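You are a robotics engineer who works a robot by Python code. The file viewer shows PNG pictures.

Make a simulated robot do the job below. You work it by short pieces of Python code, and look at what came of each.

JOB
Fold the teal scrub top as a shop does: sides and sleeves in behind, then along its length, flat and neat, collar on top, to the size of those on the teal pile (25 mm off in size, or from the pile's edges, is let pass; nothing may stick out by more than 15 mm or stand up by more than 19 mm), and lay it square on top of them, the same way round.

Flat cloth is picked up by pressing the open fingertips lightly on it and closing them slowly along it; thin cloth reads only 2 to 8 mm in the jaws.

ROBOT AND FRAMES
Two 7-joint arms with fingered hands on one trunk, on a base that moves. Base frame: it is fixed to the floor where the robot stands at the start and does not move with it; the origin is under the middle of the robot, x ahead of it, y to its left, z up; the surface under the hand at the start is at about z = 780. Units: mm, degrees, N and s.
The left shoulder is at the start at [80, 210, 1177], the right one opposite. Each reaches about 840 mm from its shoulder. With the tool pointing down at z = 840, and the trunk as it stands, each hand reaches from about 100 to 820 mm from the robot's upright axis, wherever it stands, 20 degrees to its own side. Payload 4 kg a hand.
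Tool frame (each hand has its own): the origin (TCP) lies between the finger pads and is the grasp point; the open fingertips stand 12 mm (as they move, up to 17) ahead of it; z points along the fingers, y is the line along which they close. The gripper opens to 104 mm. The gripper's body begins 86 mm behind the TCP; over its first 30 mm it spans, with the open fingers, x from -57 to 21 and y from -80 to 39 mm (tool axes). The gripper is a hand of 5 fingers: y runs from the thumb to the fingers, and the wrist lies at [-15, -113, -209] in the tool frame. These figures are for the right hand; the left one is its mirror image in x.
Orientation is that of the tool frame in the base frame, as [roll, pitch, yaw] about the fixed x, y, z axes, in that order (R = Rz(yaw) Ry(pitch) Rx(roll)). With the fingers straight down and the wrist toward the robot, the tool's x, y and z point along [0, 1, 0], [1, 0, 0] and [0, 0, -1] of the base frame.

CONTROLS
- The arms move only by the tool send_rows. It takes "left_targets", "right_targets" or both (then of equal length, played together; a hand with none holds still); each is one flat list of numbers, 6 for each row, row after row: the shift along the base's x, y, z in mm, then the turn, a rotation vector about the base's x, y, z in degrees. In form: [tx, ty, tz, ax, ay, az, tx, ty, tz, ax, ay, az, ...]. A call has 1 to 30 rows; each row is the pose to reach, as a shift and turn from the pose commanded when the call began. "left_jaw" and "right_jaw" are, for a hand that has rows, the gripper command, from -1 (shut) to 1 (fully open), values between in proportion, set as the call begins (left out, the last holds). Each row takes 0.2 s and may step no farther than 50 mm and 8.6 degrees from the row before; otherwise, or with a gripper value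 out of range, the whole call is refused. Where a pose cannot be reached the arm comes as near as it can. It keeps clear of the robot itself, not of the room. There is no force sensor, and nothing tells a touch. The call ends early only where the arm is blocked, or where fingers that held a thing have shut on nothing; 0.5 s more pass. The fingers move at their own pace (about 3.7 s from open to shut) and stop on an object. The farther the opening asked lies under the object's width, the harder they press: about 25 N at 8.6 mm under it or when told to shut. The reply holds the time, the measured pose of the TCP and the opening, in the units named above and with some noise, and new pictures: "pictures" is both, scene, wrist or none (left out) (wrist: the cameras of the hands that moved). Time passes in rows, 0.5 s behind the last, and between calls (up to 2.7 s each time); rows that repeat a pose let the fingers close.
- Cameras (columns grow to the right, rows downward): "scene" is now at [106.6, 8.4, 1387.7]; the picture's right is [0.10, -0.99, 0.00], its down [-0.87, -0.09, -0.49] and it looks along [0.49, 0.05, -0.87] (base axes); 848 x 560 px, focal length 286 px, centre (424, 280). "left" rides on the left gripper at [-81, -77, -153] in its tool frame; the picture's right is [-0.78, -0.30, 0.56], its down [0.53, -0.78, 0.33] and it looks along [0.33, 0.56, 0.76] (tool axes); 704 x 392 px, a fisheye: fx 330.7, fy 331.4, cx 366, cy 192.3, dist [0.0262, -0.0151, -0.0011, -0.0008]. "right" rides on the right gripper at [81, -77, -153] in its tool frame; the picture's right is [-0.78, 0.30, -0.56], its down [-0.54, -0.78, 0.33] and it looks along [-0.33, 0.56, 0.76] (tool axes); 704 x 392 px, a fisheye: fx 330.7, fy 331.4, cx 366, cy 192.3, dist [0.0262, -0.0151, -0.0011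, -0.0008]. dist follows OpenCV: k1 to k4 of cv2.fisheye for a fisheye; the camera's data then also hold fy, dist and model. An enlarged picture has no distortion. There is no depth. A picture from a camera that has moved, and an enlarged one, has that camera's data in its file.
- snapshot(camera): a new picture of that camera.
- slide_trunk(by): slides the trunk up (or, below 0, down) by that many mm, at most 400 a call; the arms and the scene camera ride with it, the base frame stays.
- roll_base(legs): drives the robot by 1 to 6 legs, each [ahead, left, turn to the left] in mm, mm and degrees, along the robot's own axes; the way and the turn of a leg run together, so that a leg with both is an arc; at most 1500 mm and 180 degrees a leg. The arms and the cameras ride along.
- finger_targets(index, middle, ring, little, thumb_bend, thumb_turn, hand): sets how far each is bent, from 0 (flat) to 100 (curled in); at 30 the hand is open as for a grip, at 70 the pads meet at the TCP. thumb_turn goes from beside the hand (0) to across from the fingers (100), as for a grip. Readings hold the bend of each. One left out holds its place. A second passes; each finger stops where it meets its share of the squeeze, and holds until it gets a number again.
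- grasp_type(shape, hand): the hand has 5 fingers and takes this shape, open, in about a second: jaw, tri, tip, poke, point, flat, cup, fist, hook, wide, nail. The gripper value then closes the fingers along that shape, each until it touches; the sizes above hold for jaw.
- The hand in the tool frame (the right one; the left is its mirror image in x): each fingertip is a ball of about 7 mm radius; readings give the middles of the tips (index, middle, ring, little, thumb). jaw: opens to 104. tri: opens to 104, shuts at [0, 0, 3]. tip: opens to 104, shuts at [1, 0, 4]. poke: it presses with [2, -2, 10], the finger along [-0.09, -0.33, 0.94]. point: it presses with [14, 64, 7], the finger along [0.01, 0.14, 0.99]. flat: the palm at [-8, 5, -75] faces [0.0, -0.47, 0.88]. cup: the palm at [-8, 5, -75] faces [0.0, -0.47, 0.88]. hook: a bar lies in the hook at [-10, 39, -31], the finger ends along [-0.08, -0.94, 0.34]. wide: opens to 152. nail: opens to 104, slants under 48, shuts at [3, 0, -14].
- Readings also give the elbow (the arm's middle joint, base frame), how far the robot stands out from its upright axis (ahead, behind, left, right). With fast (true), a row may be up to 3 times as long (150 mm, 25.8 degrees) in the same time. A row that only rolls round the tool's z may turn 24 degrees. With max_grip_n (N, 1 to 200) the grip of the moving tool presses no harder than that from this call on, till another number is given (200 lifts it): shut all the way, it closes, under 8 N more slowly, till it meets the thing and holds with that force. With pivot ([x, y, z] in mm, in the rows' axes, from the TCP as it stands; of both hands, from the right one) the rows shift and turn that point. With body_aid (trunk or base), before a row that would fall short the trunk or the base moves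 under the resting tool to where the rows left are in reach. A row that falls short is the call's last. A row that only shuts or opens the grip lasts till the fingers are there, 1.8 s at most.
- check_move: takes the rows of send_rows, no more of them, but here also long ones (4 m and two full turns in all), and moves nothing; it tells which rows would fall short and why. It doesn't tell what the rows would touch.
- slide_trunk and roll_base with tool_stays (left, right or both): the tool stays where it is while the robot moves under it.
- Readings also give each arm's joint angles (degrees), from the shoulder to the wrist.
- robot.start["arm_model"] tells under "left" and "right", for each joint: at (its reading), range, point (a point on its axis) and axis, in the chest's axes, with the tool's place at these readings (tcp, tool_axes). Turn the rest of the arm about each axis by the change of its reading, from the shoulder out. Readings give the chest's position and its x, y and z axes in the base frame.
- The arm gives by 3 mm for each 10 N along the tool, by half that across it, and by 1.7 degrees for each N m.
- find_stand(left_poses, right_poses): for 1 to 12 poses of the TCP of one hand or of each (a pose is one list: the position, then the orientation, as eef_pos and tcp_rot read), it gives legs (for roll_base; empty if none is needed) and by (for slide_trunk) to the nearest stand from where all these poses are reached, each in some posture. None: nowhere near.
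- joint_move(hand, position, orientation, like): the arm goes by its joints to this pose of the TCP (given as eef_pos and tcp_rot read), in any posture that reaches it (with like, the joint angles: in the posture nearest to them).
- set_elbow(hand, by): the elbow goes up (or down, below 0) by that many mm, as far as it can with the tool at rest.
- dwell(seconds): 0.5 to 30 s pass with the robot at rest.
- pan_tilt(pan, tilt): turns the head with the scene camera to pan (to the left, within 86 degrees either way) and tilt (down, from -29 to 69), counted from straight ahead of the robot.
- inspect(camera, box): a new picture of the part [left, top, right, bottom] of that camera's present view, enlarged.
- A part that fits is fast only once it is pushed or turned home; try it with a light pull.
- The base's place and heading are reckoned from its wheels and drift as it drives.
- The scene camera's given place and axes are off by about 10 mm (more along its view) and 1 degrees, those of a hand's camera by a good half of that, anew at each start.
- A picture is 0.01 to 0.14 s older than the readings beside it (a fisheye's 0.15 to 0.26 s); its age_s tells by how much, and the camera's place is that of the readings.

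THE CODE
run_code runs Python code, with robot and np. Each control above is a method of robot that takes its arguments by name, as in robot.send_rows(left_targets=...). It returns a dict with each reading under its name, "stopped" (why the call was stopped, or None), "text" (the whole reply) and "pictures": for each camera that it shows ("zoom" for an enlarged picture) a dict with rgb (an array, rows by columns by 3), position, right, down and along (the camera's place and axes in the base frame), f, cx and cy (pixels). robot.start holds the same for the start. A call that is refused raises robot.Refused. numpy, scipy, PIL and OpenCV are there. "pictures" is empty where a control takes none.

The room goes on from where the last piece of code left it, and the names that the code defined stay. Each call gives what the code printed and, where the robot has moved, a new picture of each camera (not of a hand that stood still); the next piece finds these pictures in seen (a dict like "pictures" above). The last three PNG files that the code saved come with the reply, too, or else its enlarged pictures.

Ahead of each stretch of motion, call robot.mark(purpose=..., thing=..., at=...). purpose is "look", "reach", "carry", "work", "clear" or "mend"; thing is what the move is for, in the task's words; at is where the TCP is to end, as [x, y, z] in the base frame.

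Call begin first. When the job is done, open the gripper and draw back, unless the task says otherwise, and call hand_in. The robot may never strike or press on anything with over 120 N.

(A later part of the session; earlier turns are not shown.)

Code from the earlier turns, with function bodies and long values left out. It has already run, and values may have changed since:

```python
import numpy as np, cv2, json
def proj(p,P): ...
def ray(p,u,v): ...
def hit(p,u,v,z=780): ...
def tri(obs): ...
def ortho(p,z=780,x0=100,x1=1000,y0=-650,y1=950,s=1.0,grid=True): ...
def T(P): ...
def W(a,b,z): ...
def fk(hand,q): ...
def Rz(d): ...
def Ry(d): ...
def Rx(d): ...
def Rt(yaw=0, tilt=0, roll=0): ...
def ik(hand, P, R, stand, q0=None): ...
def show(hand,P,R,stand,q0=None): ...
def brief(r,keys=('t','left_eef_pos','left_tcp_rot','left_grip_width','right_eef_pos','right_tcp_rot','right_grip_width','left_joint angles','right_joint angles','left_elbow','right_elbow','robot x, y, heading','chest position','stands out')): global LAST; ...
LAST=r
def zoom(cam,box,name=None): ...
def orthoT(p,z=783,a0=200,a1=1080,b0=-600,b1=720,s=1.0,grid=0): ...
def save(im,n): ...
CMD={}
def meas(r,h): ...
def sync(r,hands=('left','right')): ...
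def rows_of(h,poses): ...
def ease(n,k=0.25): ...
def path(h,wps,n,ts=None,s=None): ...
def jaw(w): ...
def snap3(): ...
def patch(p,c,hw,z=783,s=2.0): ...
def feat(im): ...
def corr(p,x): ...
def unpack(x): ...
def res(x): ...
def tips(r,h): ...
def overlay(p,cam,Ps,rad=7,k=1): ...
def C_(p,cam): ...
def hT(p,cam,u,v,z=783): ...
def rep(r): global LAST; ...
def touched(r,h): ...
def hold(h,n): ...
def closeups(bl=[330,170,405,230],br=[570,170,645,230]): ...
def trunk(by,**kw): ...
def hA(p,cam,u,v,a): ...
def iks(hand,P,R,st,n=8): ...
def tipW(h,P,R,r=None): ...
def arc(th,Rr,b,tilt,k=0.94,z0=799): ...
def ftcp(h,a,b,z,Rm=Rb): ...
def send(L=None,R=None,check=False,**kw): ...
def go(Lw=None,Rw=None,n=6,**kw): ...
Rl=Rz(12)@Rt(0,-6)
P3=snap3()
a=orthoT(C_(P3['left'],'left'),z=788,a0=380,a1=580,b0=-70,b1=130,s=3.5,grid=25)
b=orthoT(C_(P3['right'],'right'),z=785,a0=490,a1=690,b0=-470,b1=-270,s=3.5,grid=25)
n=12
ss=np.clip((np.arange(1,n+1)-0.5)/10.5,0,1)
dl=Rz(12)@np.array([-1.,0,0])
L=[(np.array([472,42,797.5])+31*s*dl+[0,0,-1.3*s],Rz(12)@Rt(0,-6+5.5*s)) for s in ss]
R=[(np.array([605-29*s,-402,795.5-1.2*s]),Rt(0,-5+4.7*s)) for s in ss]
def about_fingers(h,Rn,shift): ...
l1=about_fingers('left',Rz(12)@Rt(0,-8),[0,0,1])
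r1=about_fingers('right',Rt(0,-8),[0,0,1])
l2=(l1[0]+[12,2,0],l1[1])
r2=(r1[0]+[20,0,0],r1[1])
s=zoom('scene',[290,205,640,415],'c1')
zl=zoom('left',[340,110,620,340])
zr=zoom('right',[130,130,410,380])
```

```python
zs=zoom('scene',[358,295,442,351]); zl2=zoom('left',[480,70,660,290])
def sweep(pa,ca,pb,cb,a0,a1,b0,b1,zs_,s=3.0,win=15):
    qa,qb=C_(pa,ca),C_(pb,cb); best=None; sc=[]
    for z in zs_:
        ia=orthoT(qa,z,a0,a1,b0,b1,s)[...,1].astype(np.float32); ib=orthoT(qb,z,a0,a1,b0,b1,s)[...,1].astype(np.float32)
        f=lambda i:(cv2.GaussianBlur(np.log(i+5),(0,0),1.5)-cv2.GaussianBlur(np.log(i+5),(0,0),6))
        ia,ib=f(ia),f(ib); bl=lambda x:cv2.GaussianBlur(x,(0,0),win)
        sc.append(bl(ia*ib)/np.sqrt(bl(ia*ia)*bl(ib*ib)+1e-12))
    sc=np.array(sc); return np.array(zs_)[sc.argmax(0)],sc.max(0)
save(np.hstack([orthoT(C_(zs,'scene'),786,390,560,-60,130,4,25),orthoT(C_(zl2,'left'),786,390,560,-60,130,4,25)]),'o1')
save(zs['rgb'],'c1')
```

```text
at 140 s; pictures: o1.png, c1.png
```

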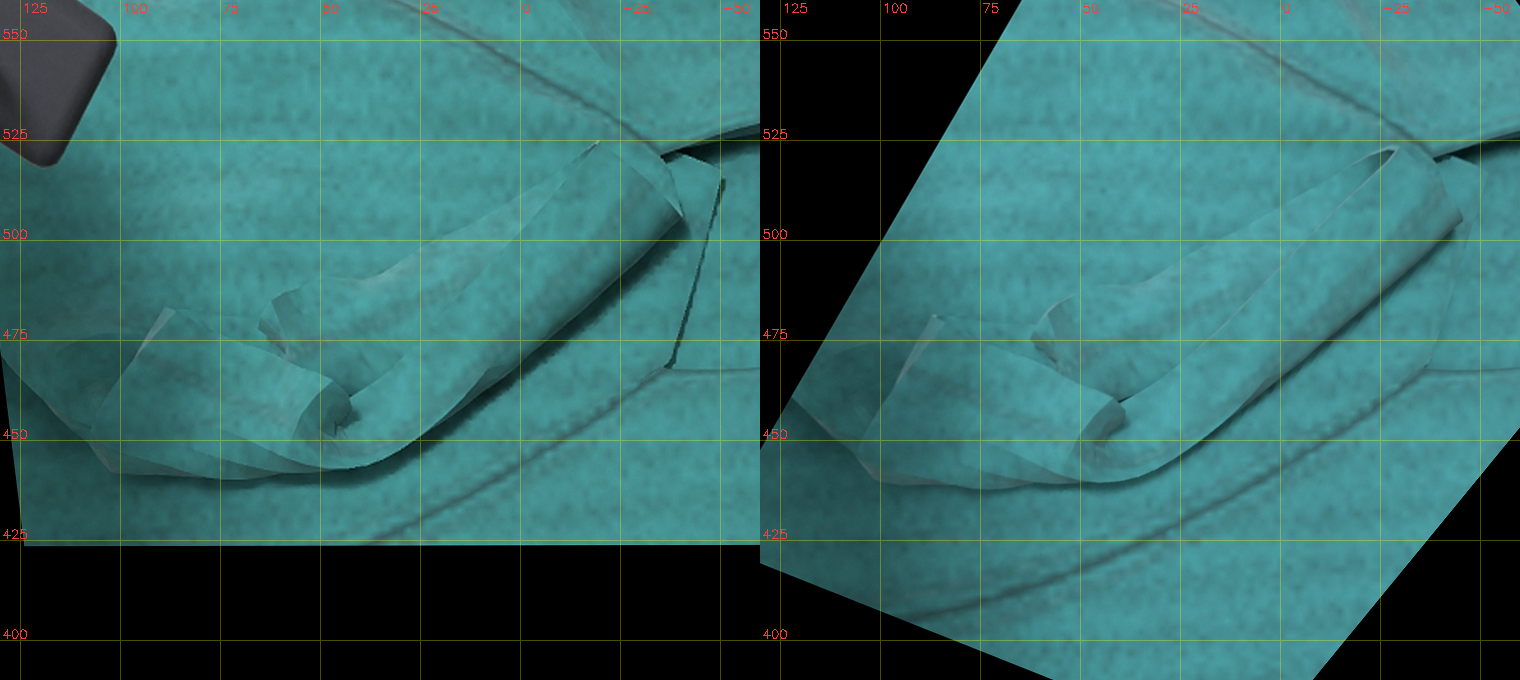

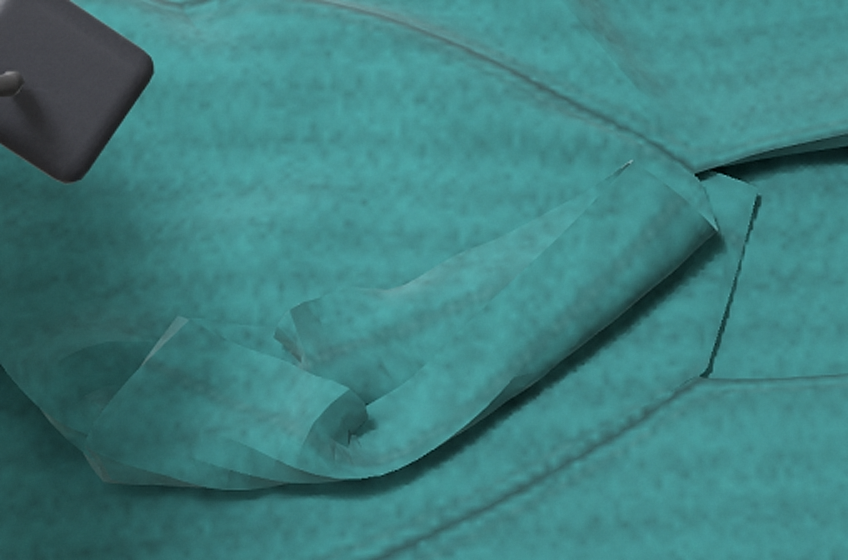

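```python
robot.mark(purpose='work',thing='teal scrub top: flip the cuff flat',at=W(400,-40,816).round(0).tolist())
def ft(h,a,b,zc,Rm):
    # a,b: place of the index/middle tips; zc: height of their middles
    t=(np.array(LAST[h+'_fingertips'][0])+np.array(LAST[h+'_fingertips'][1]))/2
    return (np.array([a,b,zc])-Rm@t,Rm)
Rw=Rz(28)@Rt(0,-13)
wp=[ft('left',548,50,850,Rw),ft('left',540,28,803,Rw),ft('left',432,-30,803,Rw)]
L1=path('left',wp[:2],9); 
c=send(path('left',wp,20),None,check=True)
if 'every row' in c['text']:
    r=send(L1,None)
    r=send(path('left',wp[2:],10),None)
    zl=zoom('left',[250,70,600,340],'c2'); s=zoom('scene',[330,265,480,365],'c1')
```

```text
every row is in reach
t 141.8 stopped: None chest z 1207.4 base [106.7 -20.9] 1.0
  left [503.2   5.1 817.5] dev [ 0.3 -0.4  0.2] [-0.1 -0.  -0.1] w 74.5 q [7, 24, -59, 98, -3, -106, 77] el [292. 224. 929.] bend [41.0, 40.0, 41.0, 42.0, 42.0, 99.0]
  right [ 625.5 -440.4  879.3] dev [ 0.5 -0.4 -0.7] [-0.2 -0.1 -0.1] w 77.2 q [51, 34, -23, 85, 27, -85, -22] el [ 284. -350.  949.] bend [40.0, 40.0, 40.0, 40.0, 40.0, 99.0]
t 144.3 stopped: None chest z 1207.4 base [106.7 -20.9] 1.0
  left [394.3 -53.1 817.6] dev [-0.7 -0.6  0.3] [-0.1 -0.  -0.1] w 74.5 q [-9, 18, -63, 104, -9, -115, 94] el [270. 198. 919.] bend [41.0, 40.0, 41.0, 42.0, 42.0, 99.0]
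  right [ 625.3 -440.4  879.2] dev [ 0.3 -0.4 -0.8] [-0.2 -0.1 -0.1] w 77.2 q [51, 34, -23, 85, 27, -85, -22] el [ 284. -350.  949.] bend [40.0, 40.0, 40.0, 40.0, 40.0, 99.0]
at 144 s; pictures: scene, left, c2.png, c1.png
```

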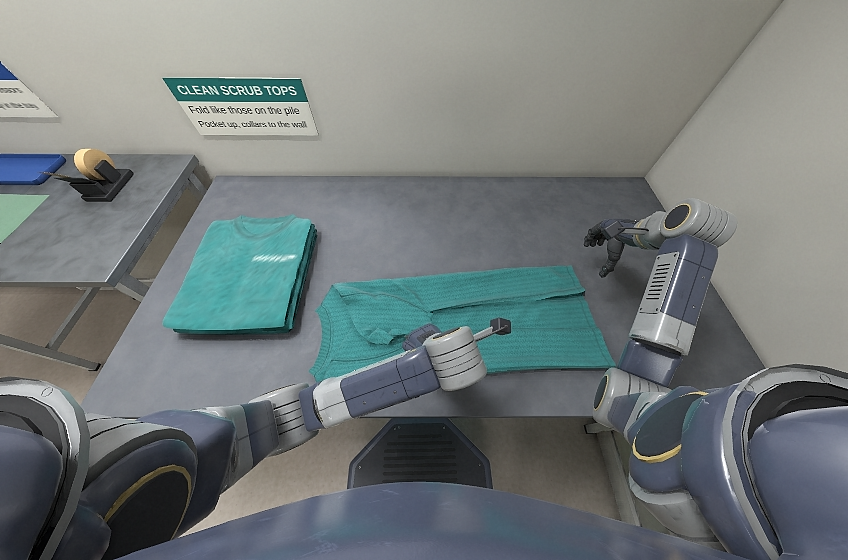

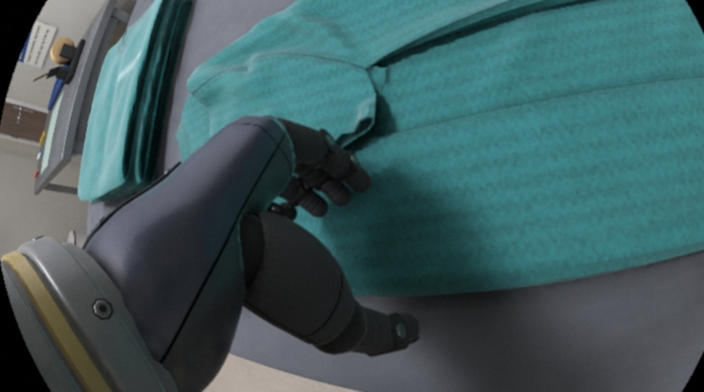

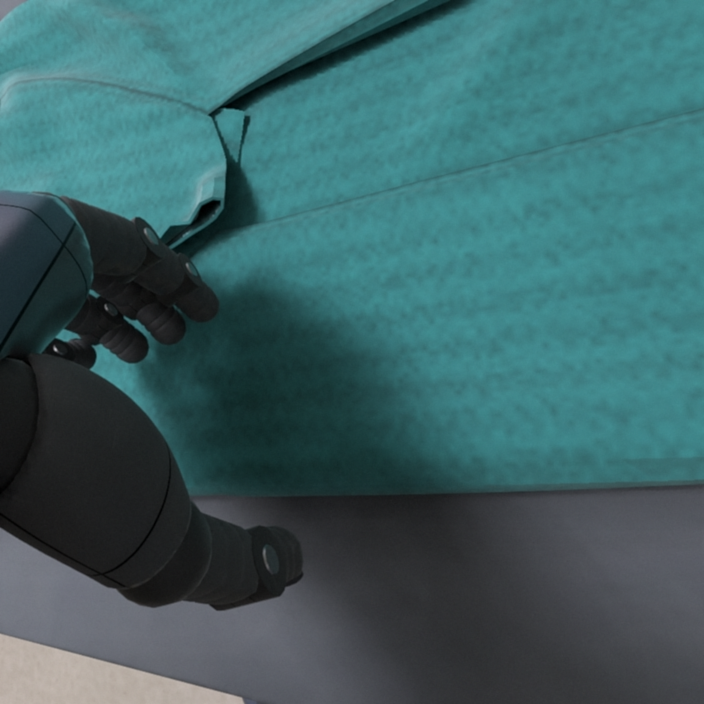

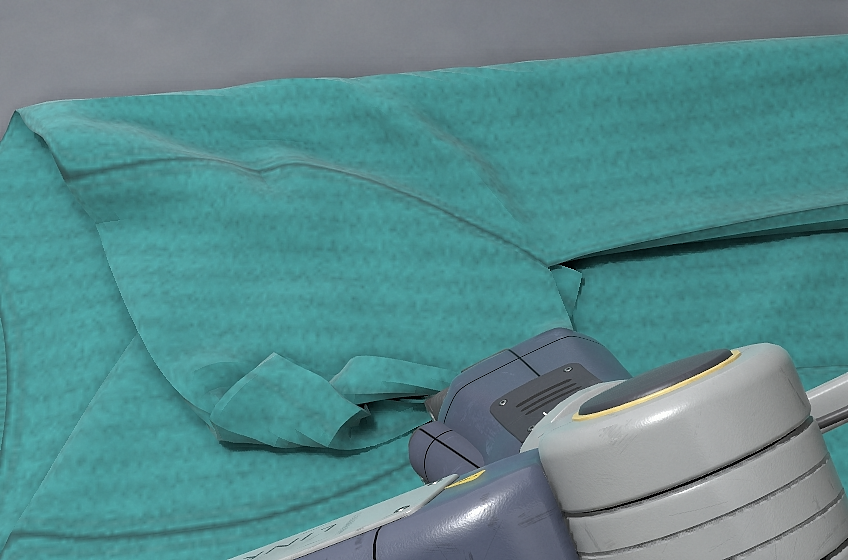

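```python
Rw2=Rz(0)@Rt(0,-13)
wp=[ft('left',440,-15,845,Rz(22)@Rt(0,-10)),ft('left',512,58,845,Rz(5)@Rt(0,-11)),ft('left',512,64,801,Rw2)]
r=send(path('left',wp,12),None)
r=send(path('left',[ft('left',385,68,801,Rw2)],12),None)
r=send(path('left',[ft('left',385,75,840,Rw2),((400,150,880),Rt(0,-8))],6),None)
zl=zoom('left',[340,70,620,340],'c2'); s=zoom('scene',[330,265,480,365],'c1')
```

```text
t 147.2 stopped: None chest z 1207.5 base [106.6 -20.8] 1.0
  left [468.7  61.5 815. ] dev [-0.1 -0.1 -0.3] [ 0.  -0.1 -0. ] w 74.5 q [-36, 0, 7, 114, -11, -92, 25] el [166. 202. 908.] bend [41.0, 40.0, 41.0, 42.0, 42.0, 99.0]
  right [ 625.3 -440.3  879.3] dev [ 0.3 -0.3 -0.7] [-0.2 -0.1 -0.1] w 77.2 q [51, 34, -23, 85, 27, -85, -22] el [ 284. -350.  949.] bend [40.0, 40.0, 40.0, 40.0, 40.0, 99.0]
t 149.8 stopped: None chest z 1207.5 base [106.7 -20.9] 1.0
  left [341.9  65.4 815.4] dev [ 0.2 -0.1  0.1] [-0.1 -0.2  0. ] w 74.5 q [-42, -24, -6, 130, -20, -89, 44] el [ 81. 286. 941.] bend [41.0, 40.0, 41.0, 42.0, 42.0, 99.0]
  right [ 625.3 -440.1  879.4] dev [ 0.3 -0.1 -0.6] [-0.3 -0.1 -0.1] w 77.2 q [51, 34, -23, 84, 27, -85, -22] el [ 284. -350.  949.] bend [40.0, 40.0, 40.0, 40.0, 40.0, 99.0]
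t 151.5 stopped: None chest z 1207.8 base [106.7 -20.9] 1.0
  left [399.8 150.6 880.3] dev [-0.2  0.6  0.3] [-0.2  0.2 -0. ] w 74.5 q [-32, -19, 17, 140, -2, -94, 16] el [ 83. 246. 930.] bend [41.0, 40.0, 41.0, 42.0, 42.0, 99.0]
  right [ 625.3 -440.1  879.4] dev [ 0.3 -0.1 -0.6] [-0.3 -0.1 -0.1] w 77.2 q [51, 34, -23, 84, 27, -85, -22] el [ 284. -350.  949.] bend [40.0, 40.0, 40.0, 40.0, 40.0, 99.0]
at 151 s; pictures: scene, left, c2.png, c1.png
```

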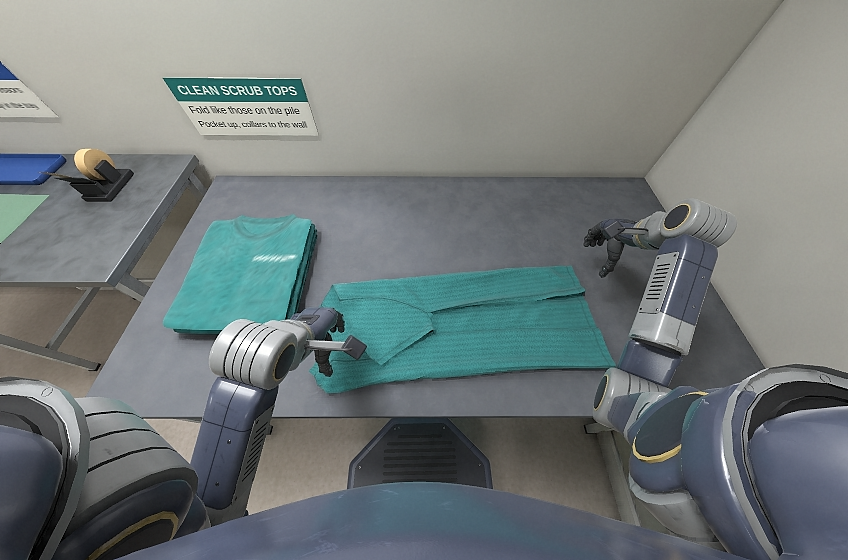

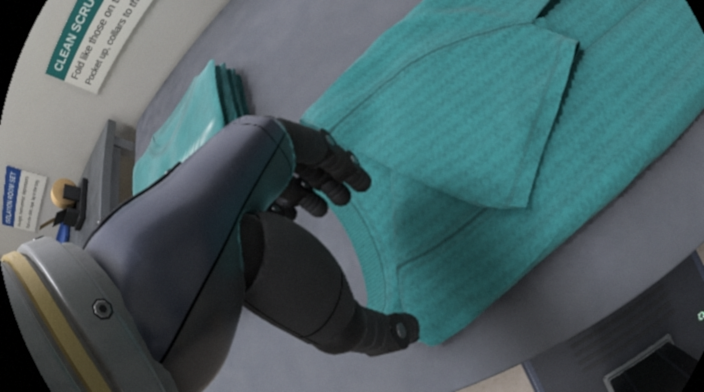

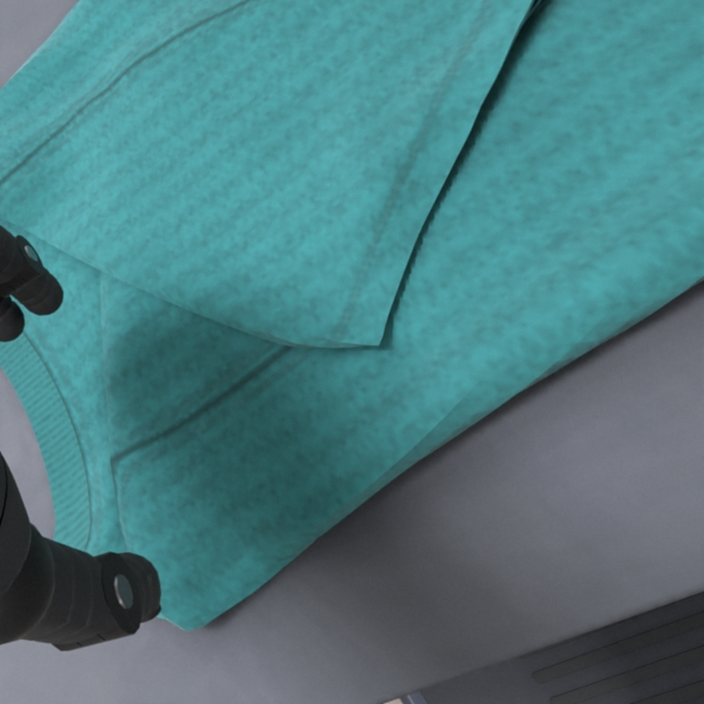

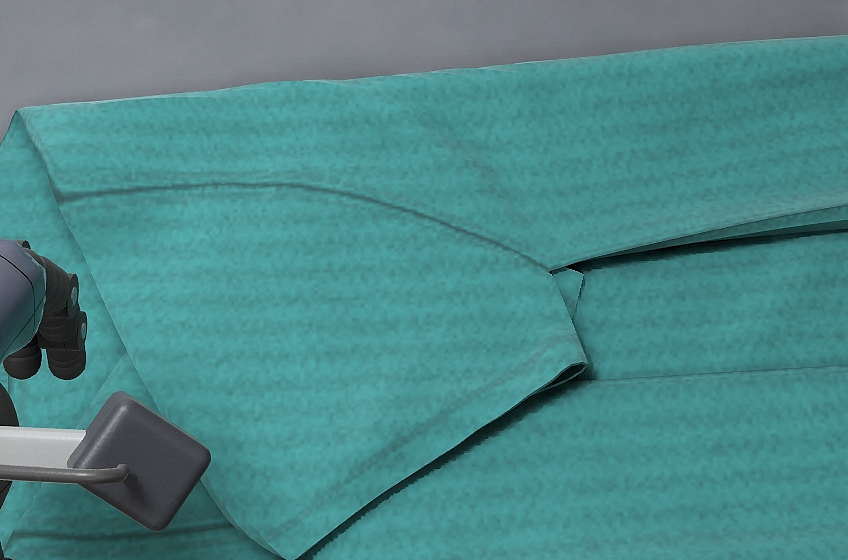

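```python
for zt in (1150,1200):
    st=(106,-21,0,zt); print('trunk',zt)
    qr=LAST['right_joint angles']; ql=LAST['left_joint angles']
    for b,z,t in [(-410,795,0),(-270,935,15),(-120,1085,35),(20,945,15),(155,810,0)]:
        ac=525-(b+410)*0.095
        qr=show('right',(round(ac+108),b+8,z),Rt(80,t),st,qr); ql=show('left',(round(ac-108),b-8,z),Rt(-70,t),st,ql)
```

```text
trunk 1150
right (633, -402, 795) err 0.0 [  40.   55.  -21.   41.   53. -103. -101.] elbow [ 359. -389.  964.]
left (417, -418, 795) err 0.0 [-67.  56.   1.  37.   2. -56.  -4.] elbow [275. -32. 968.]
right (620, -262, 935) err 0.0 [  33.   50.  -14.   70.   70. -113.  -70.] elbow [ 365. -354.  944.]
left (404, -278, 935) err 0.0 [-62.  34.   3.  99.   7. -81.  -9.] elbow [252.  56. 889.]
right (605, -112, 1085) err 0.0 [  18.   53.   -8.   86.   85. -101.  -43.] elbow [ 399. -306.  954.]
left (389, -128, 1085) err 0.0 [ -50.   35.   14.  136.   27. -104.  -12.] elbow [281.  63. 895.]
right (592, 28, 945) err 0.0 [  4.  45. -26.  87.  60. -88. -39.] elbow [ 380. -253.  924.]
left (376, 12, 945) err 0.0 [ -35.    7.   30.  142.   47. -113.  -32.] elbow [196. 168. 851.]
right (579, 163, 810) err 0.0 [-18.  49. -36.  60.  46. -70. -32.] elbow [ 391. -176.  940.]
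left (363, 147, 810) err 0.0 [ -25.  -18.   41.  130.   51. -104.  -66.] elbow [ 80. 222. 870.]
trunk 1200
right (633, -402, 795) err 0.0 [  39.   54.  -20.   33.   51.  -97. -107.] elbow [ 360. -381. 1008.]
left (417, -418, 795) err 0.0 [-68.  56.   3.  28.   1. -47.  -5.] elbow [ 272.  -31. 1015.]
right (620, -262, 935) err 0.0 [  32.   45.  -14.   68.   66. -110.  -77.] elbow [ 349. -342.  976.]
left (404, -278, 935) err 0.0 [-64.  27.   5.  97.   7. -73. -11.] elbow [234.  82. 924.]
right (605, -112, 1085) err 0.0 [  18.   46.   -8.   86.   83. -100.  -49.] elbow [ 373. -298.  977.]
left (389, -128, 1085) err 0.0 [-51.  19.  15. 137.  29. -89. -17.] elbow [231. 121. 911.]
right (592, 28, 945) err 0.0 [  3.  38. -24.  85.  57. -85. -45.] elbow [ 353. -249.  953.]
left (376, 12, 945) err 0.0 [-38.  -9.  29. 139.  48. -94. -40.] elbow [126. 222. 907.]
right (579, 163, 810) err 0.0 [-20.  45. -33.  55.  44. -64. -38.] elbow [ 375. -173.  977.]
left (363, 147, 810) err 0.0 [-31. -27.  40. 123.  52. -89. -68.] elbow [ 48. 256. 941.]
at 151 s; pictures: none, as the robot has not moved
```

```python
robot.mark(purpose='reach',thing='teal scrub top, hem corners',at=W(635,-403,795).round(0).tolist())
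RL=Rt(-75,0); RR=Rt(84,0)
L=path('left',[((420,-120,900),Rt(-40,0)),((407,-419,825),RL)],18); R=path('right',[((640,-425,870),Rt(45,0)),((635,-403,825),RR)],18)
c=send(L,R,check=True)
if 'every row' in c['text']:
    r=send(L,R,left_jaw=jaw(44),right_jaw=jaw(44))
    P3=snap3()
    s=zoom('scene',[290,240,530,410],'c1');save(orthoT(C_(s,'scene'),z=783,a0=280,a1=700,b0=-280,b1=280,s=2,grid=50),'o2')
    a=orthoT(C_(P3['left'],'left'),z=783,a0=340,a1=700,b0=-520,b1=-280,s=2.5,grid=25)
    b=orthoT(C_(P3['right'],'right'),z=783,a0=340,a1=700,b0=-520,b1=-280,s=2.5,grid=25)
    save(np.hstack([a,b]),'o1')
```

```text
every row is in reach
Traceback (most recent call last):
  File "code65", line 7, in <module>
    r=send(L,R,left_jaw=jaw(44),right_jaw=jaw(44))
  File "code57", line 8, in send
    r=robot.send_rows(**a,**kw)
Refused: row 4 steps farther than a row can; nothing moved
at 151 s; pictures: scene
```

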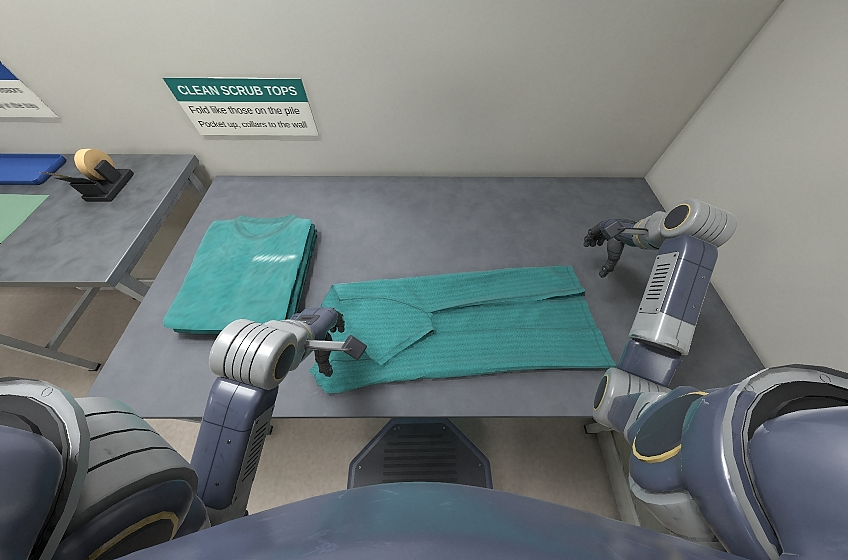

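```python
L=path('left',[((420,-120,900),Rt(-38,0)),((407,-419,825),RL)],18,ts=[0,.5,1]); R=path('right',[((640,-425,870),Rt(42,0)),((635,-403,825),RR)],18,ts=[0,.5,1])
c=send(L,R,check=True)
if 'every row' in c['text']:
    r=send(L,R,left_jaw=jaw(44),right_jaw=jaw(44))
    P3=snap3()
    s=zoom('scene',[290,240,530,410],'c1');save(orthoT(C_(s,'scene'),z=783,a0=280,a1=700,b0=-280,b1=280,s=2,grid=50),'o2')
    a=orthoT(C_(P3['left'],'left'),z=783,a0=340,a1=700,b0=-520,b1=-280,s=2.5,grid=25)
    b=orthoT(C_(P3['right'],'right'),z=783,a0=340,a1=700,b0=-520,b1=-280,s=2.5,grid=25)
    save(np.hstack([a,b]),'o1')
```

```text
left hand would fall short: row 18 (row 18: the arm would meet the other arm; short by 3.0 mm and 0.0 degrees; the last pose is in reach with the trunk moved by 50.0 mm; with body_aid the robot looks for a place from which the rows are in reach)
at 151 s; pictures: scene
```

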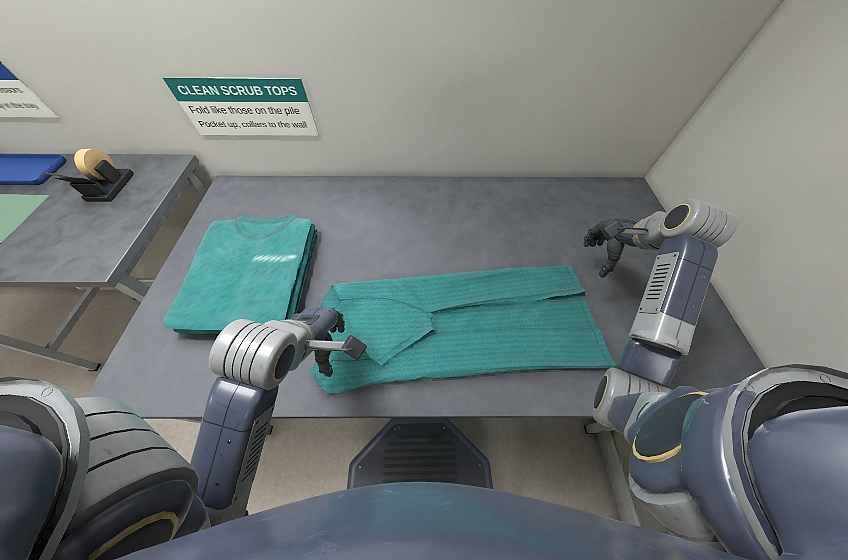

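```python
r=robot.set_elbow(hand='right',by=130); rep(r)
L=path('left',[((420,-120,900),Rt(-38,0)),((407,-419,825),RL)],18,ts=[0,.5,1]); R=path('right',[((640,-425,870),Rt(42,0)),((635,-403,825),RR)],18,ts=[0,.5,1])
L2=L+[(np.array([407,-419,793.]),RL)]; R2=R+[(np.array([635,-403,793.]),RR)]
c=send(L2,R2,check=True)
if 'every row' in c['text']:
    r=send(L,R,left_jaw=jaw(44),right_jaw=jaw(44))
    P3=snap3()
    s=zoom('scene',[290,240,530,410],'c1');save(orthoT(C_(s,'scene'),z=783,a0=280,a1=700,b0=-280,b1=280,s=2,grid=50),'o2')
    a=orthoT(C_(P3['left'],'left'),z=783,a0=340,a1=700,b0=-520,b1=-280,s=2.5,grid=25)
    b=orthoT(C_(P3['right'],'right'),z=783,a0=340,a1=700,b0=-520,b1=-280,s=2.5,grid=25)
    save(np.hstack([a,b]),'o1')
```

```text
t 153.3 stopped: None chest z 1207.6 base [106.6 -20.8] 1.0
  left [399.8 149.8 880.1] dev [-0.2 -0.2  0.1] [-0.1  0.2 -0. ] w 74.5 q [-32, -19, 17, 140, -2, -94, 16] el [ 84. 247. 930.] bend [41.0, 40.0, 41.0, 42.0, 42.0, 99.0]
  right [ 625.3 -440.9  879.2] dev [ 0.3 -0.9 -0.8] [-0.3 -0.1 -0.2] w 77.2 q [79, 66, -86, 84, 62, -58, 6] el [ 228. -499. 1083.] bend [40.0, 40.0, 40.0, 40.0, 40.0, 99.0]
every row is in reach
t 157.9 stopped: None chest z 1207.8 base [106.6 -20.8] 1.0
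  left [ 406.8 -418.3  824.4] dev [-0.2  0.7 -0.6] [-0.   0.1  0.2] w 44.1 q [-65, 55, -10, 34, 12, -52, -6] el [ 290.  -19. 1021.] bend [53.0, 53.0, 53.0, 53.0, 53.0, 100.0]
  right [ 635.8 -403.7  824.6] dev [ 0.8 -0.7 -0.4] [ 0.1  0.1 -0. ] w 44.1 q [53, 67, -77, 36, 102, -87, -104] el [ 346. -455. 1086.] bend [53.0, 53.0, 53.0, 53.0, 53.0, 100.0]
at 158 s; pictures: scene, right, left, c1.png, o2.png, o1.png
```

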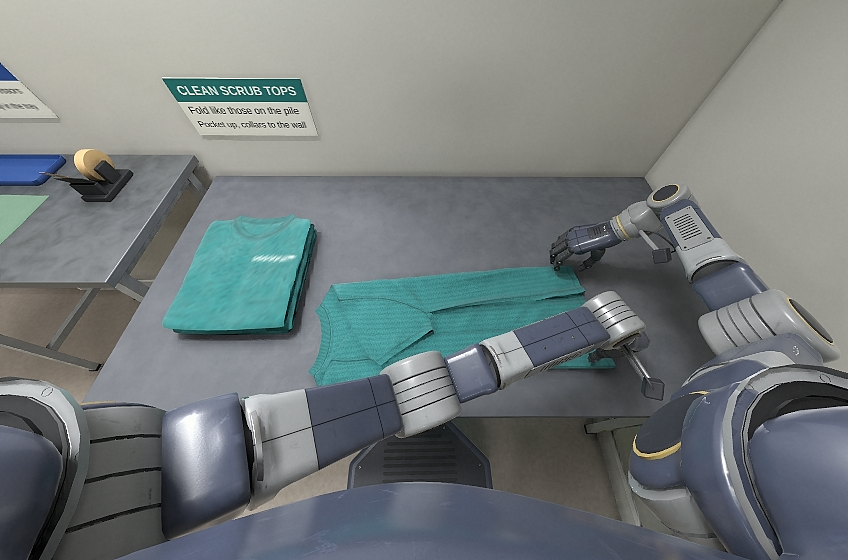

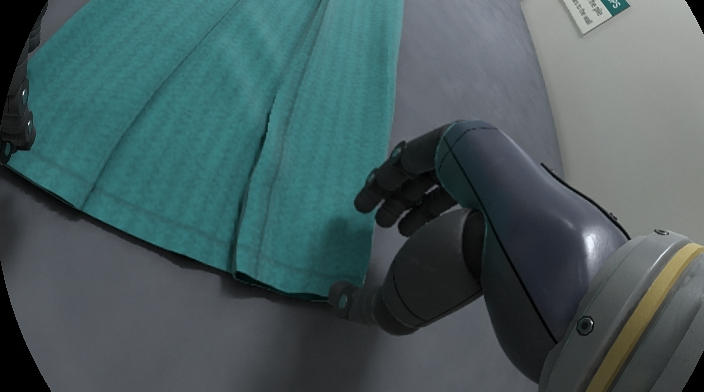

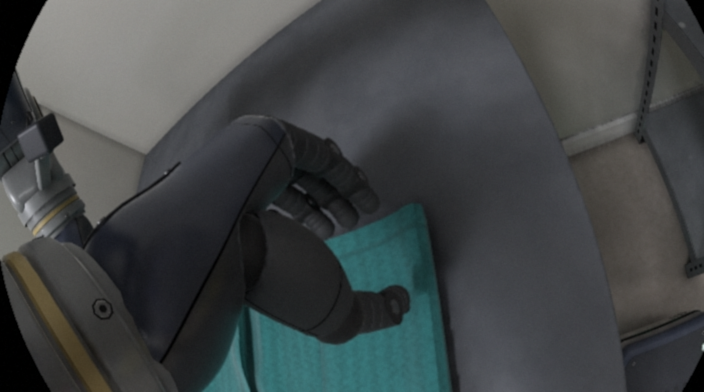

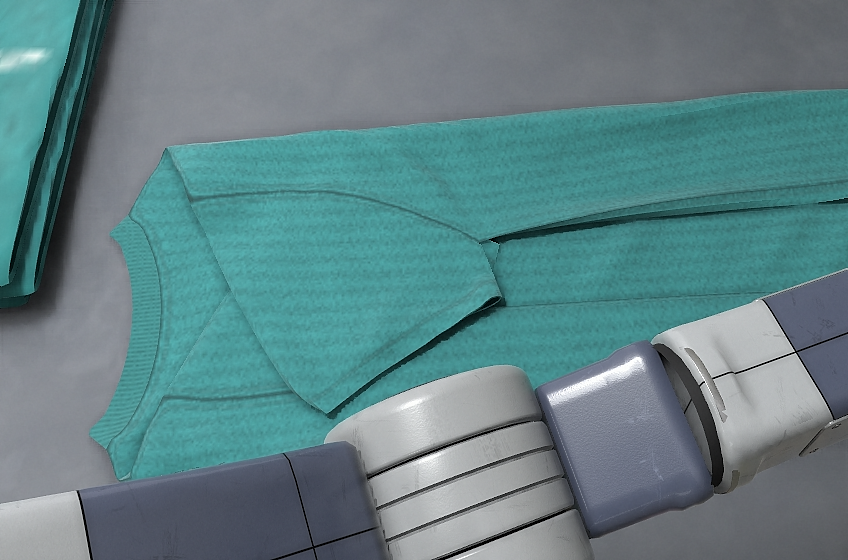

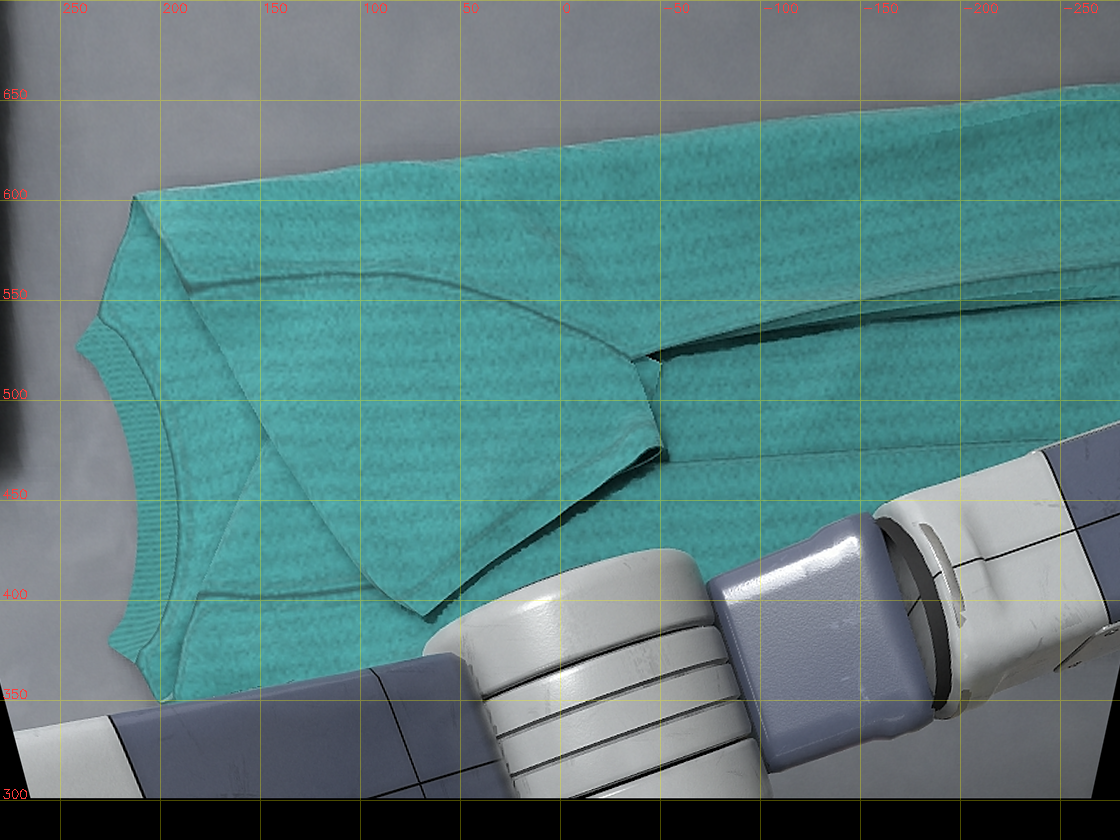

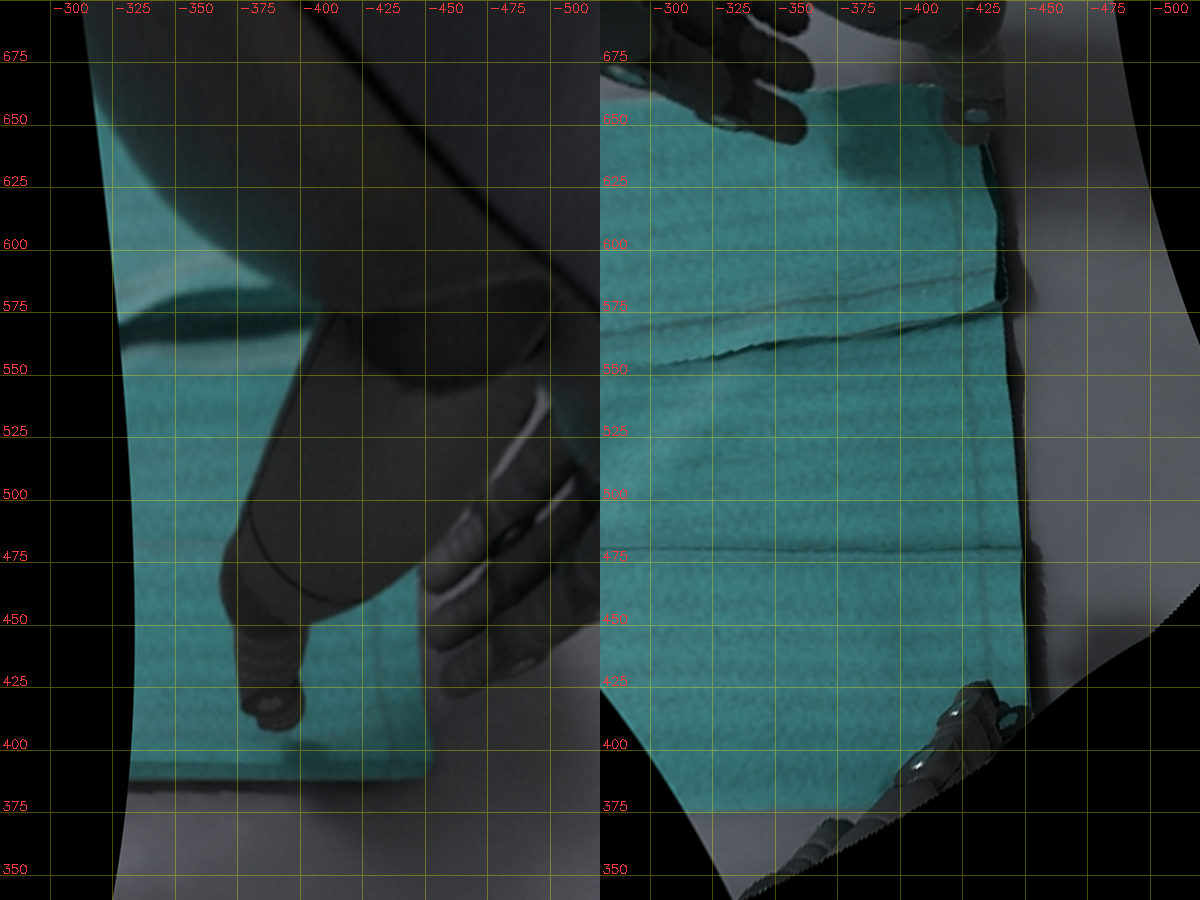

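```python
r=go([((408,-413,793.2),RL)],[((636,-396,793.2),RR)],5)
r=send(hold('left',6),hold('right',6),left_jaw=-1,right_jaw=-1)
zl=zoom('left',[290,150,490,350]); zr=zoom('right',[230,150,430,350])
save(np.hstack([zl['rgb'],zr['rgb']]),'c2')
s=zoom('scene',[290,240,530,410]);save(orthoT(C_(s,'scene'),z=783,a0=280,a1=700,b0=-280,b1=280,s=2,grid=50),'o2')
```

```text
t 159.4 stopped: None chest z 1208.0 base [106.7 -20.9] 1.0
  left [ 408.5 -413.4  796.1] dev [ 0.5 -0.4  2.9] [-0.3 -0.1  0.1] w 44.1 q [-65, 54, -10, 30, 13, -47, -8] el [ 289.  -15. 1016.] bend [53.0, 53.0, 53.0, 53.0, 53.0, 100.0]
  right [ 635.8 -396.1  795.2] dev [-0.2 -0.1  2. ] [ 0.1 -0.   0. ] w 44.1 q [50, 64, -76, 33, 101, -84, -107] el [ 352. -444. 1073.] bend [53.0, 54.0, 53.0, 53.0, 52.0, 100.0]
t 162.9 stopped: None chest z 1207.8 base [106.6 -20.8] 1.0
  left [ 408.4 -413.8  797.2] dev [ 0.4 -0.8  4. ] [-0.3 -0.1  0.1] w 0.0 q [-65, 54, -10, 30, 13, -47, -8] el [ 288.  -16. 1017.] bend [70.0, 70.0, 71.0, 72.0, 69.0, 100.0]
  right [ 636.3 -395.8  796. ] dev [0.3 0.2 2.8] [ 0.2 -0.1  0. ] w 0.0 q [50, 64, -76, 33, 101, -84, -107] el [ 352. -443. 1073.] bend [69.0, 70.0, 71.0, 72.0, 67.0, 100.0]
at 163 s; pictures: scene, right, left, c2.png, o2.png
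```

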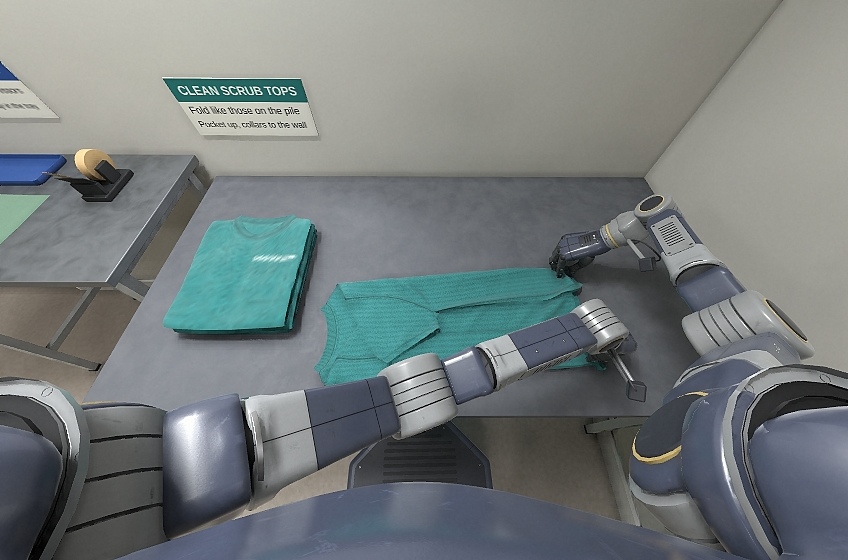

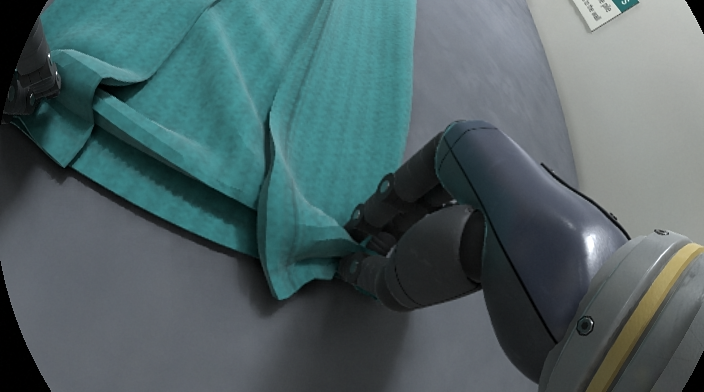

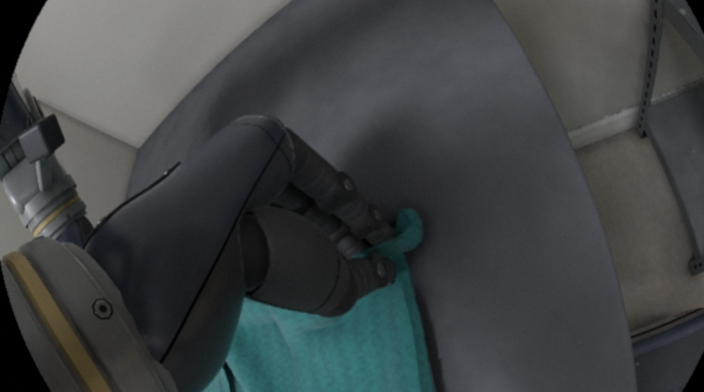

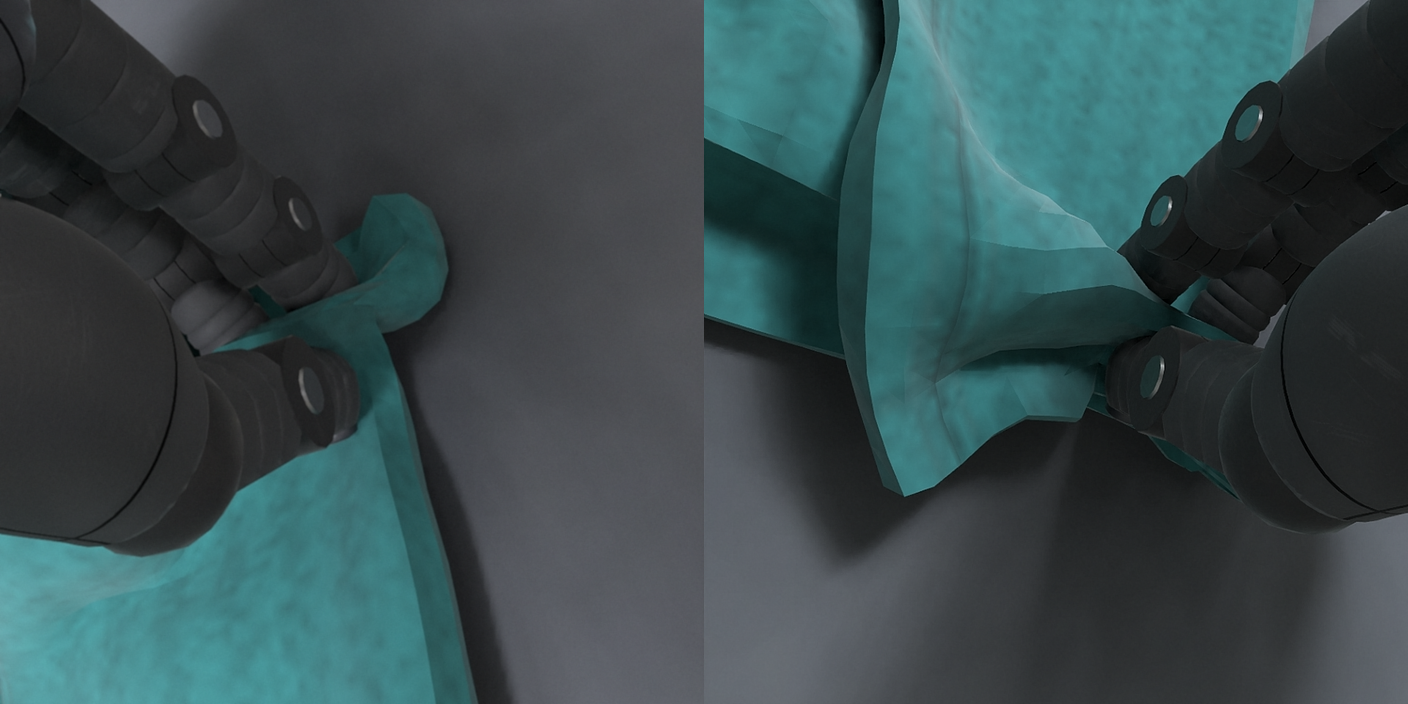

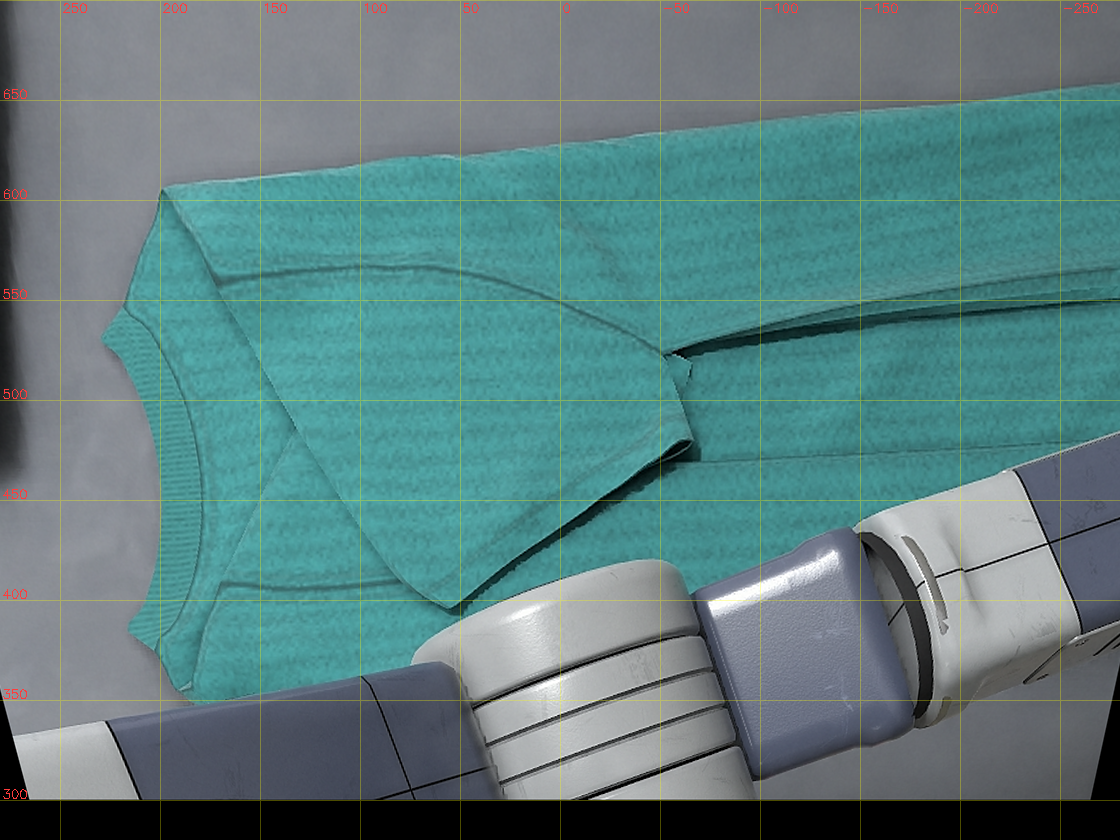

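```python
robot.mark(purpose='work',thing='teal scrub top: fold along its length, hem to the shoulders',at=W(587,150,810).round(0).tolist())
PR0=np.array([636,-396.]); PL0=np.array([408,-413.]); PR1=np.array([587.5,152.]); PL1=np.array([359.5,130.])
def gf(f):
    D=272.; h=D*(1-abs(2*f-1)); h=min(h,D-8); z=796+h
    t=28*min(1,h/200)
    return (np.r_[PL0+(PL1-PL0)*f,z],Rt(-75-5*f,t*0.9+8*f)),(np.r_[PR0+(PR1-PR0)*f,z],Rt(84+2*f,t))
fs=np.r_[0.5*ease(14),0.5+0.47*ease(14)]
LL=[gf(f)[0] for f in fs]; RRr=[gf(f)[1] for f in fs]
c=send(LL,RRr,check=True)
if 'every row' in c['text']:
    r=send(LL[:14],RRr[:14])
```

```text
every row is in reach
t 166.3 stopped: None chest z 1207.6 base [106.6 -20.8] 1.0
  left [ 384.2 -140.6 1060.1] dev [0.5 0.9 0.1] [ 0.   0.3 -0.1] w 0.0 q [-39, 20, 0, 130, 36, -90, -18] el [249. 141. 918.] bend [70.0, 70.0, 71.0, 72.0, 69.0, 100.0]
  right [ 611.5 -122.6 1060.2] dev [-0.2 -0.6  0.2] [ 0.1 -0.  -0.1] w 0.0 q [50, 67, -65, 82, 119, -74, -60] el [ 356. -447. 1085.] bend [67.0, 69.0, 72.0, 72.0, 68.0, 100.0]
at 166 s; pictures: scene, right, left
```

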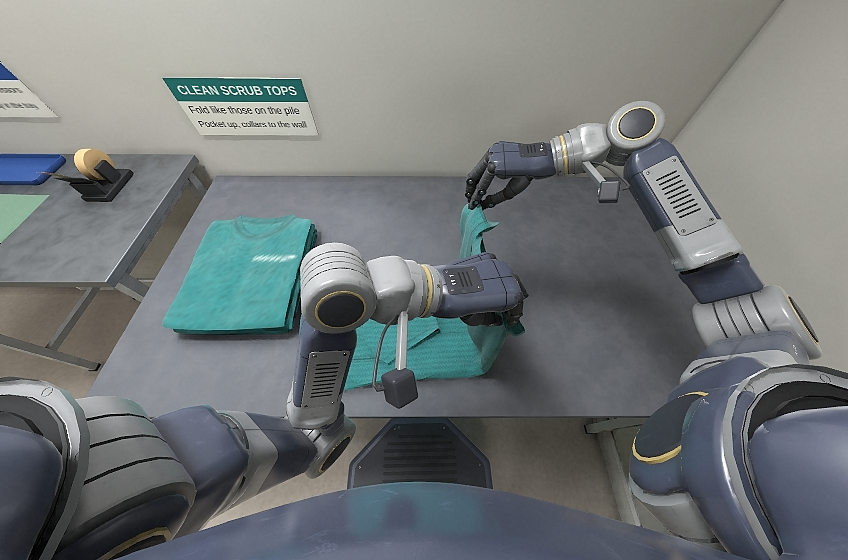

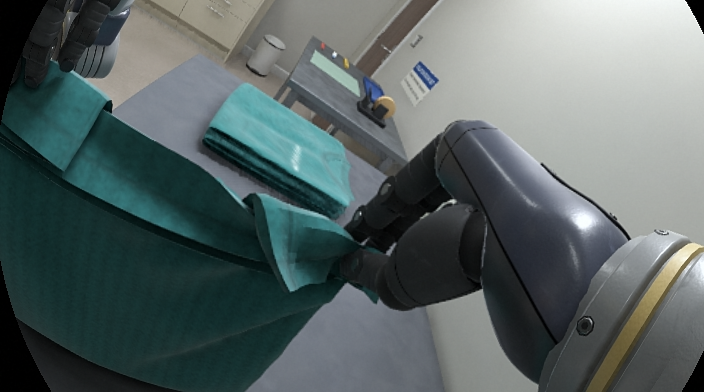

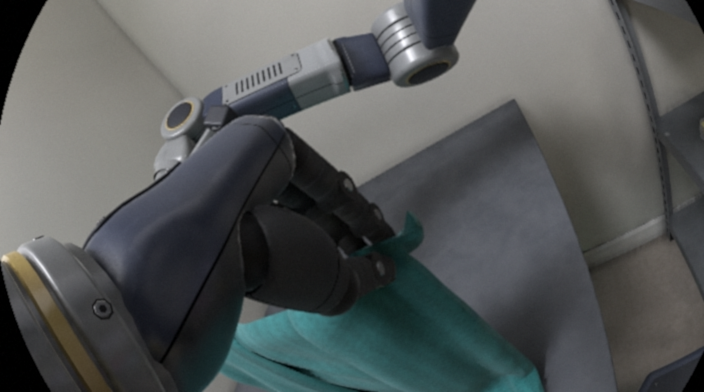

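```python
r=send(LL[14:],RRr[14:])
P3=snap3()
s=zoom('scene',[280,230,540,410],'c1');save(orthoT(C_(s,'scene'),z=786,a0=280,a1=700,b0=-230,b1=280,s=2,grid=50),'o2')
```

```text
t 170.1 stopped: None chest z 1206.8 base [106.7 -20.9] 1.0
  left [361.1 115.6 812.5] dev [0.2 1.9 0.2] [ 0.1  0.1 -0.1] w 0.0 q [-21, -23, 32, 118, 59, -94, -82] el [ 57. 227. 937.] bend [70.0, 70.0, 71.0, 72.0, 69.0, 100.0]
  right [588.7 136.7 813. ] dev [-0.3  1.2  0.7] [ 0.2 -0.   0.2] w 0.0 q [2, 63, -87, 58, 89, -45, -39] el [ 458. -250. 1069.] bend [67.0, 70.0, 72.0, 72.0, 68.0, 100.0]
at 170 s; pictures: scene, right, left, c1.png, o2.png
```

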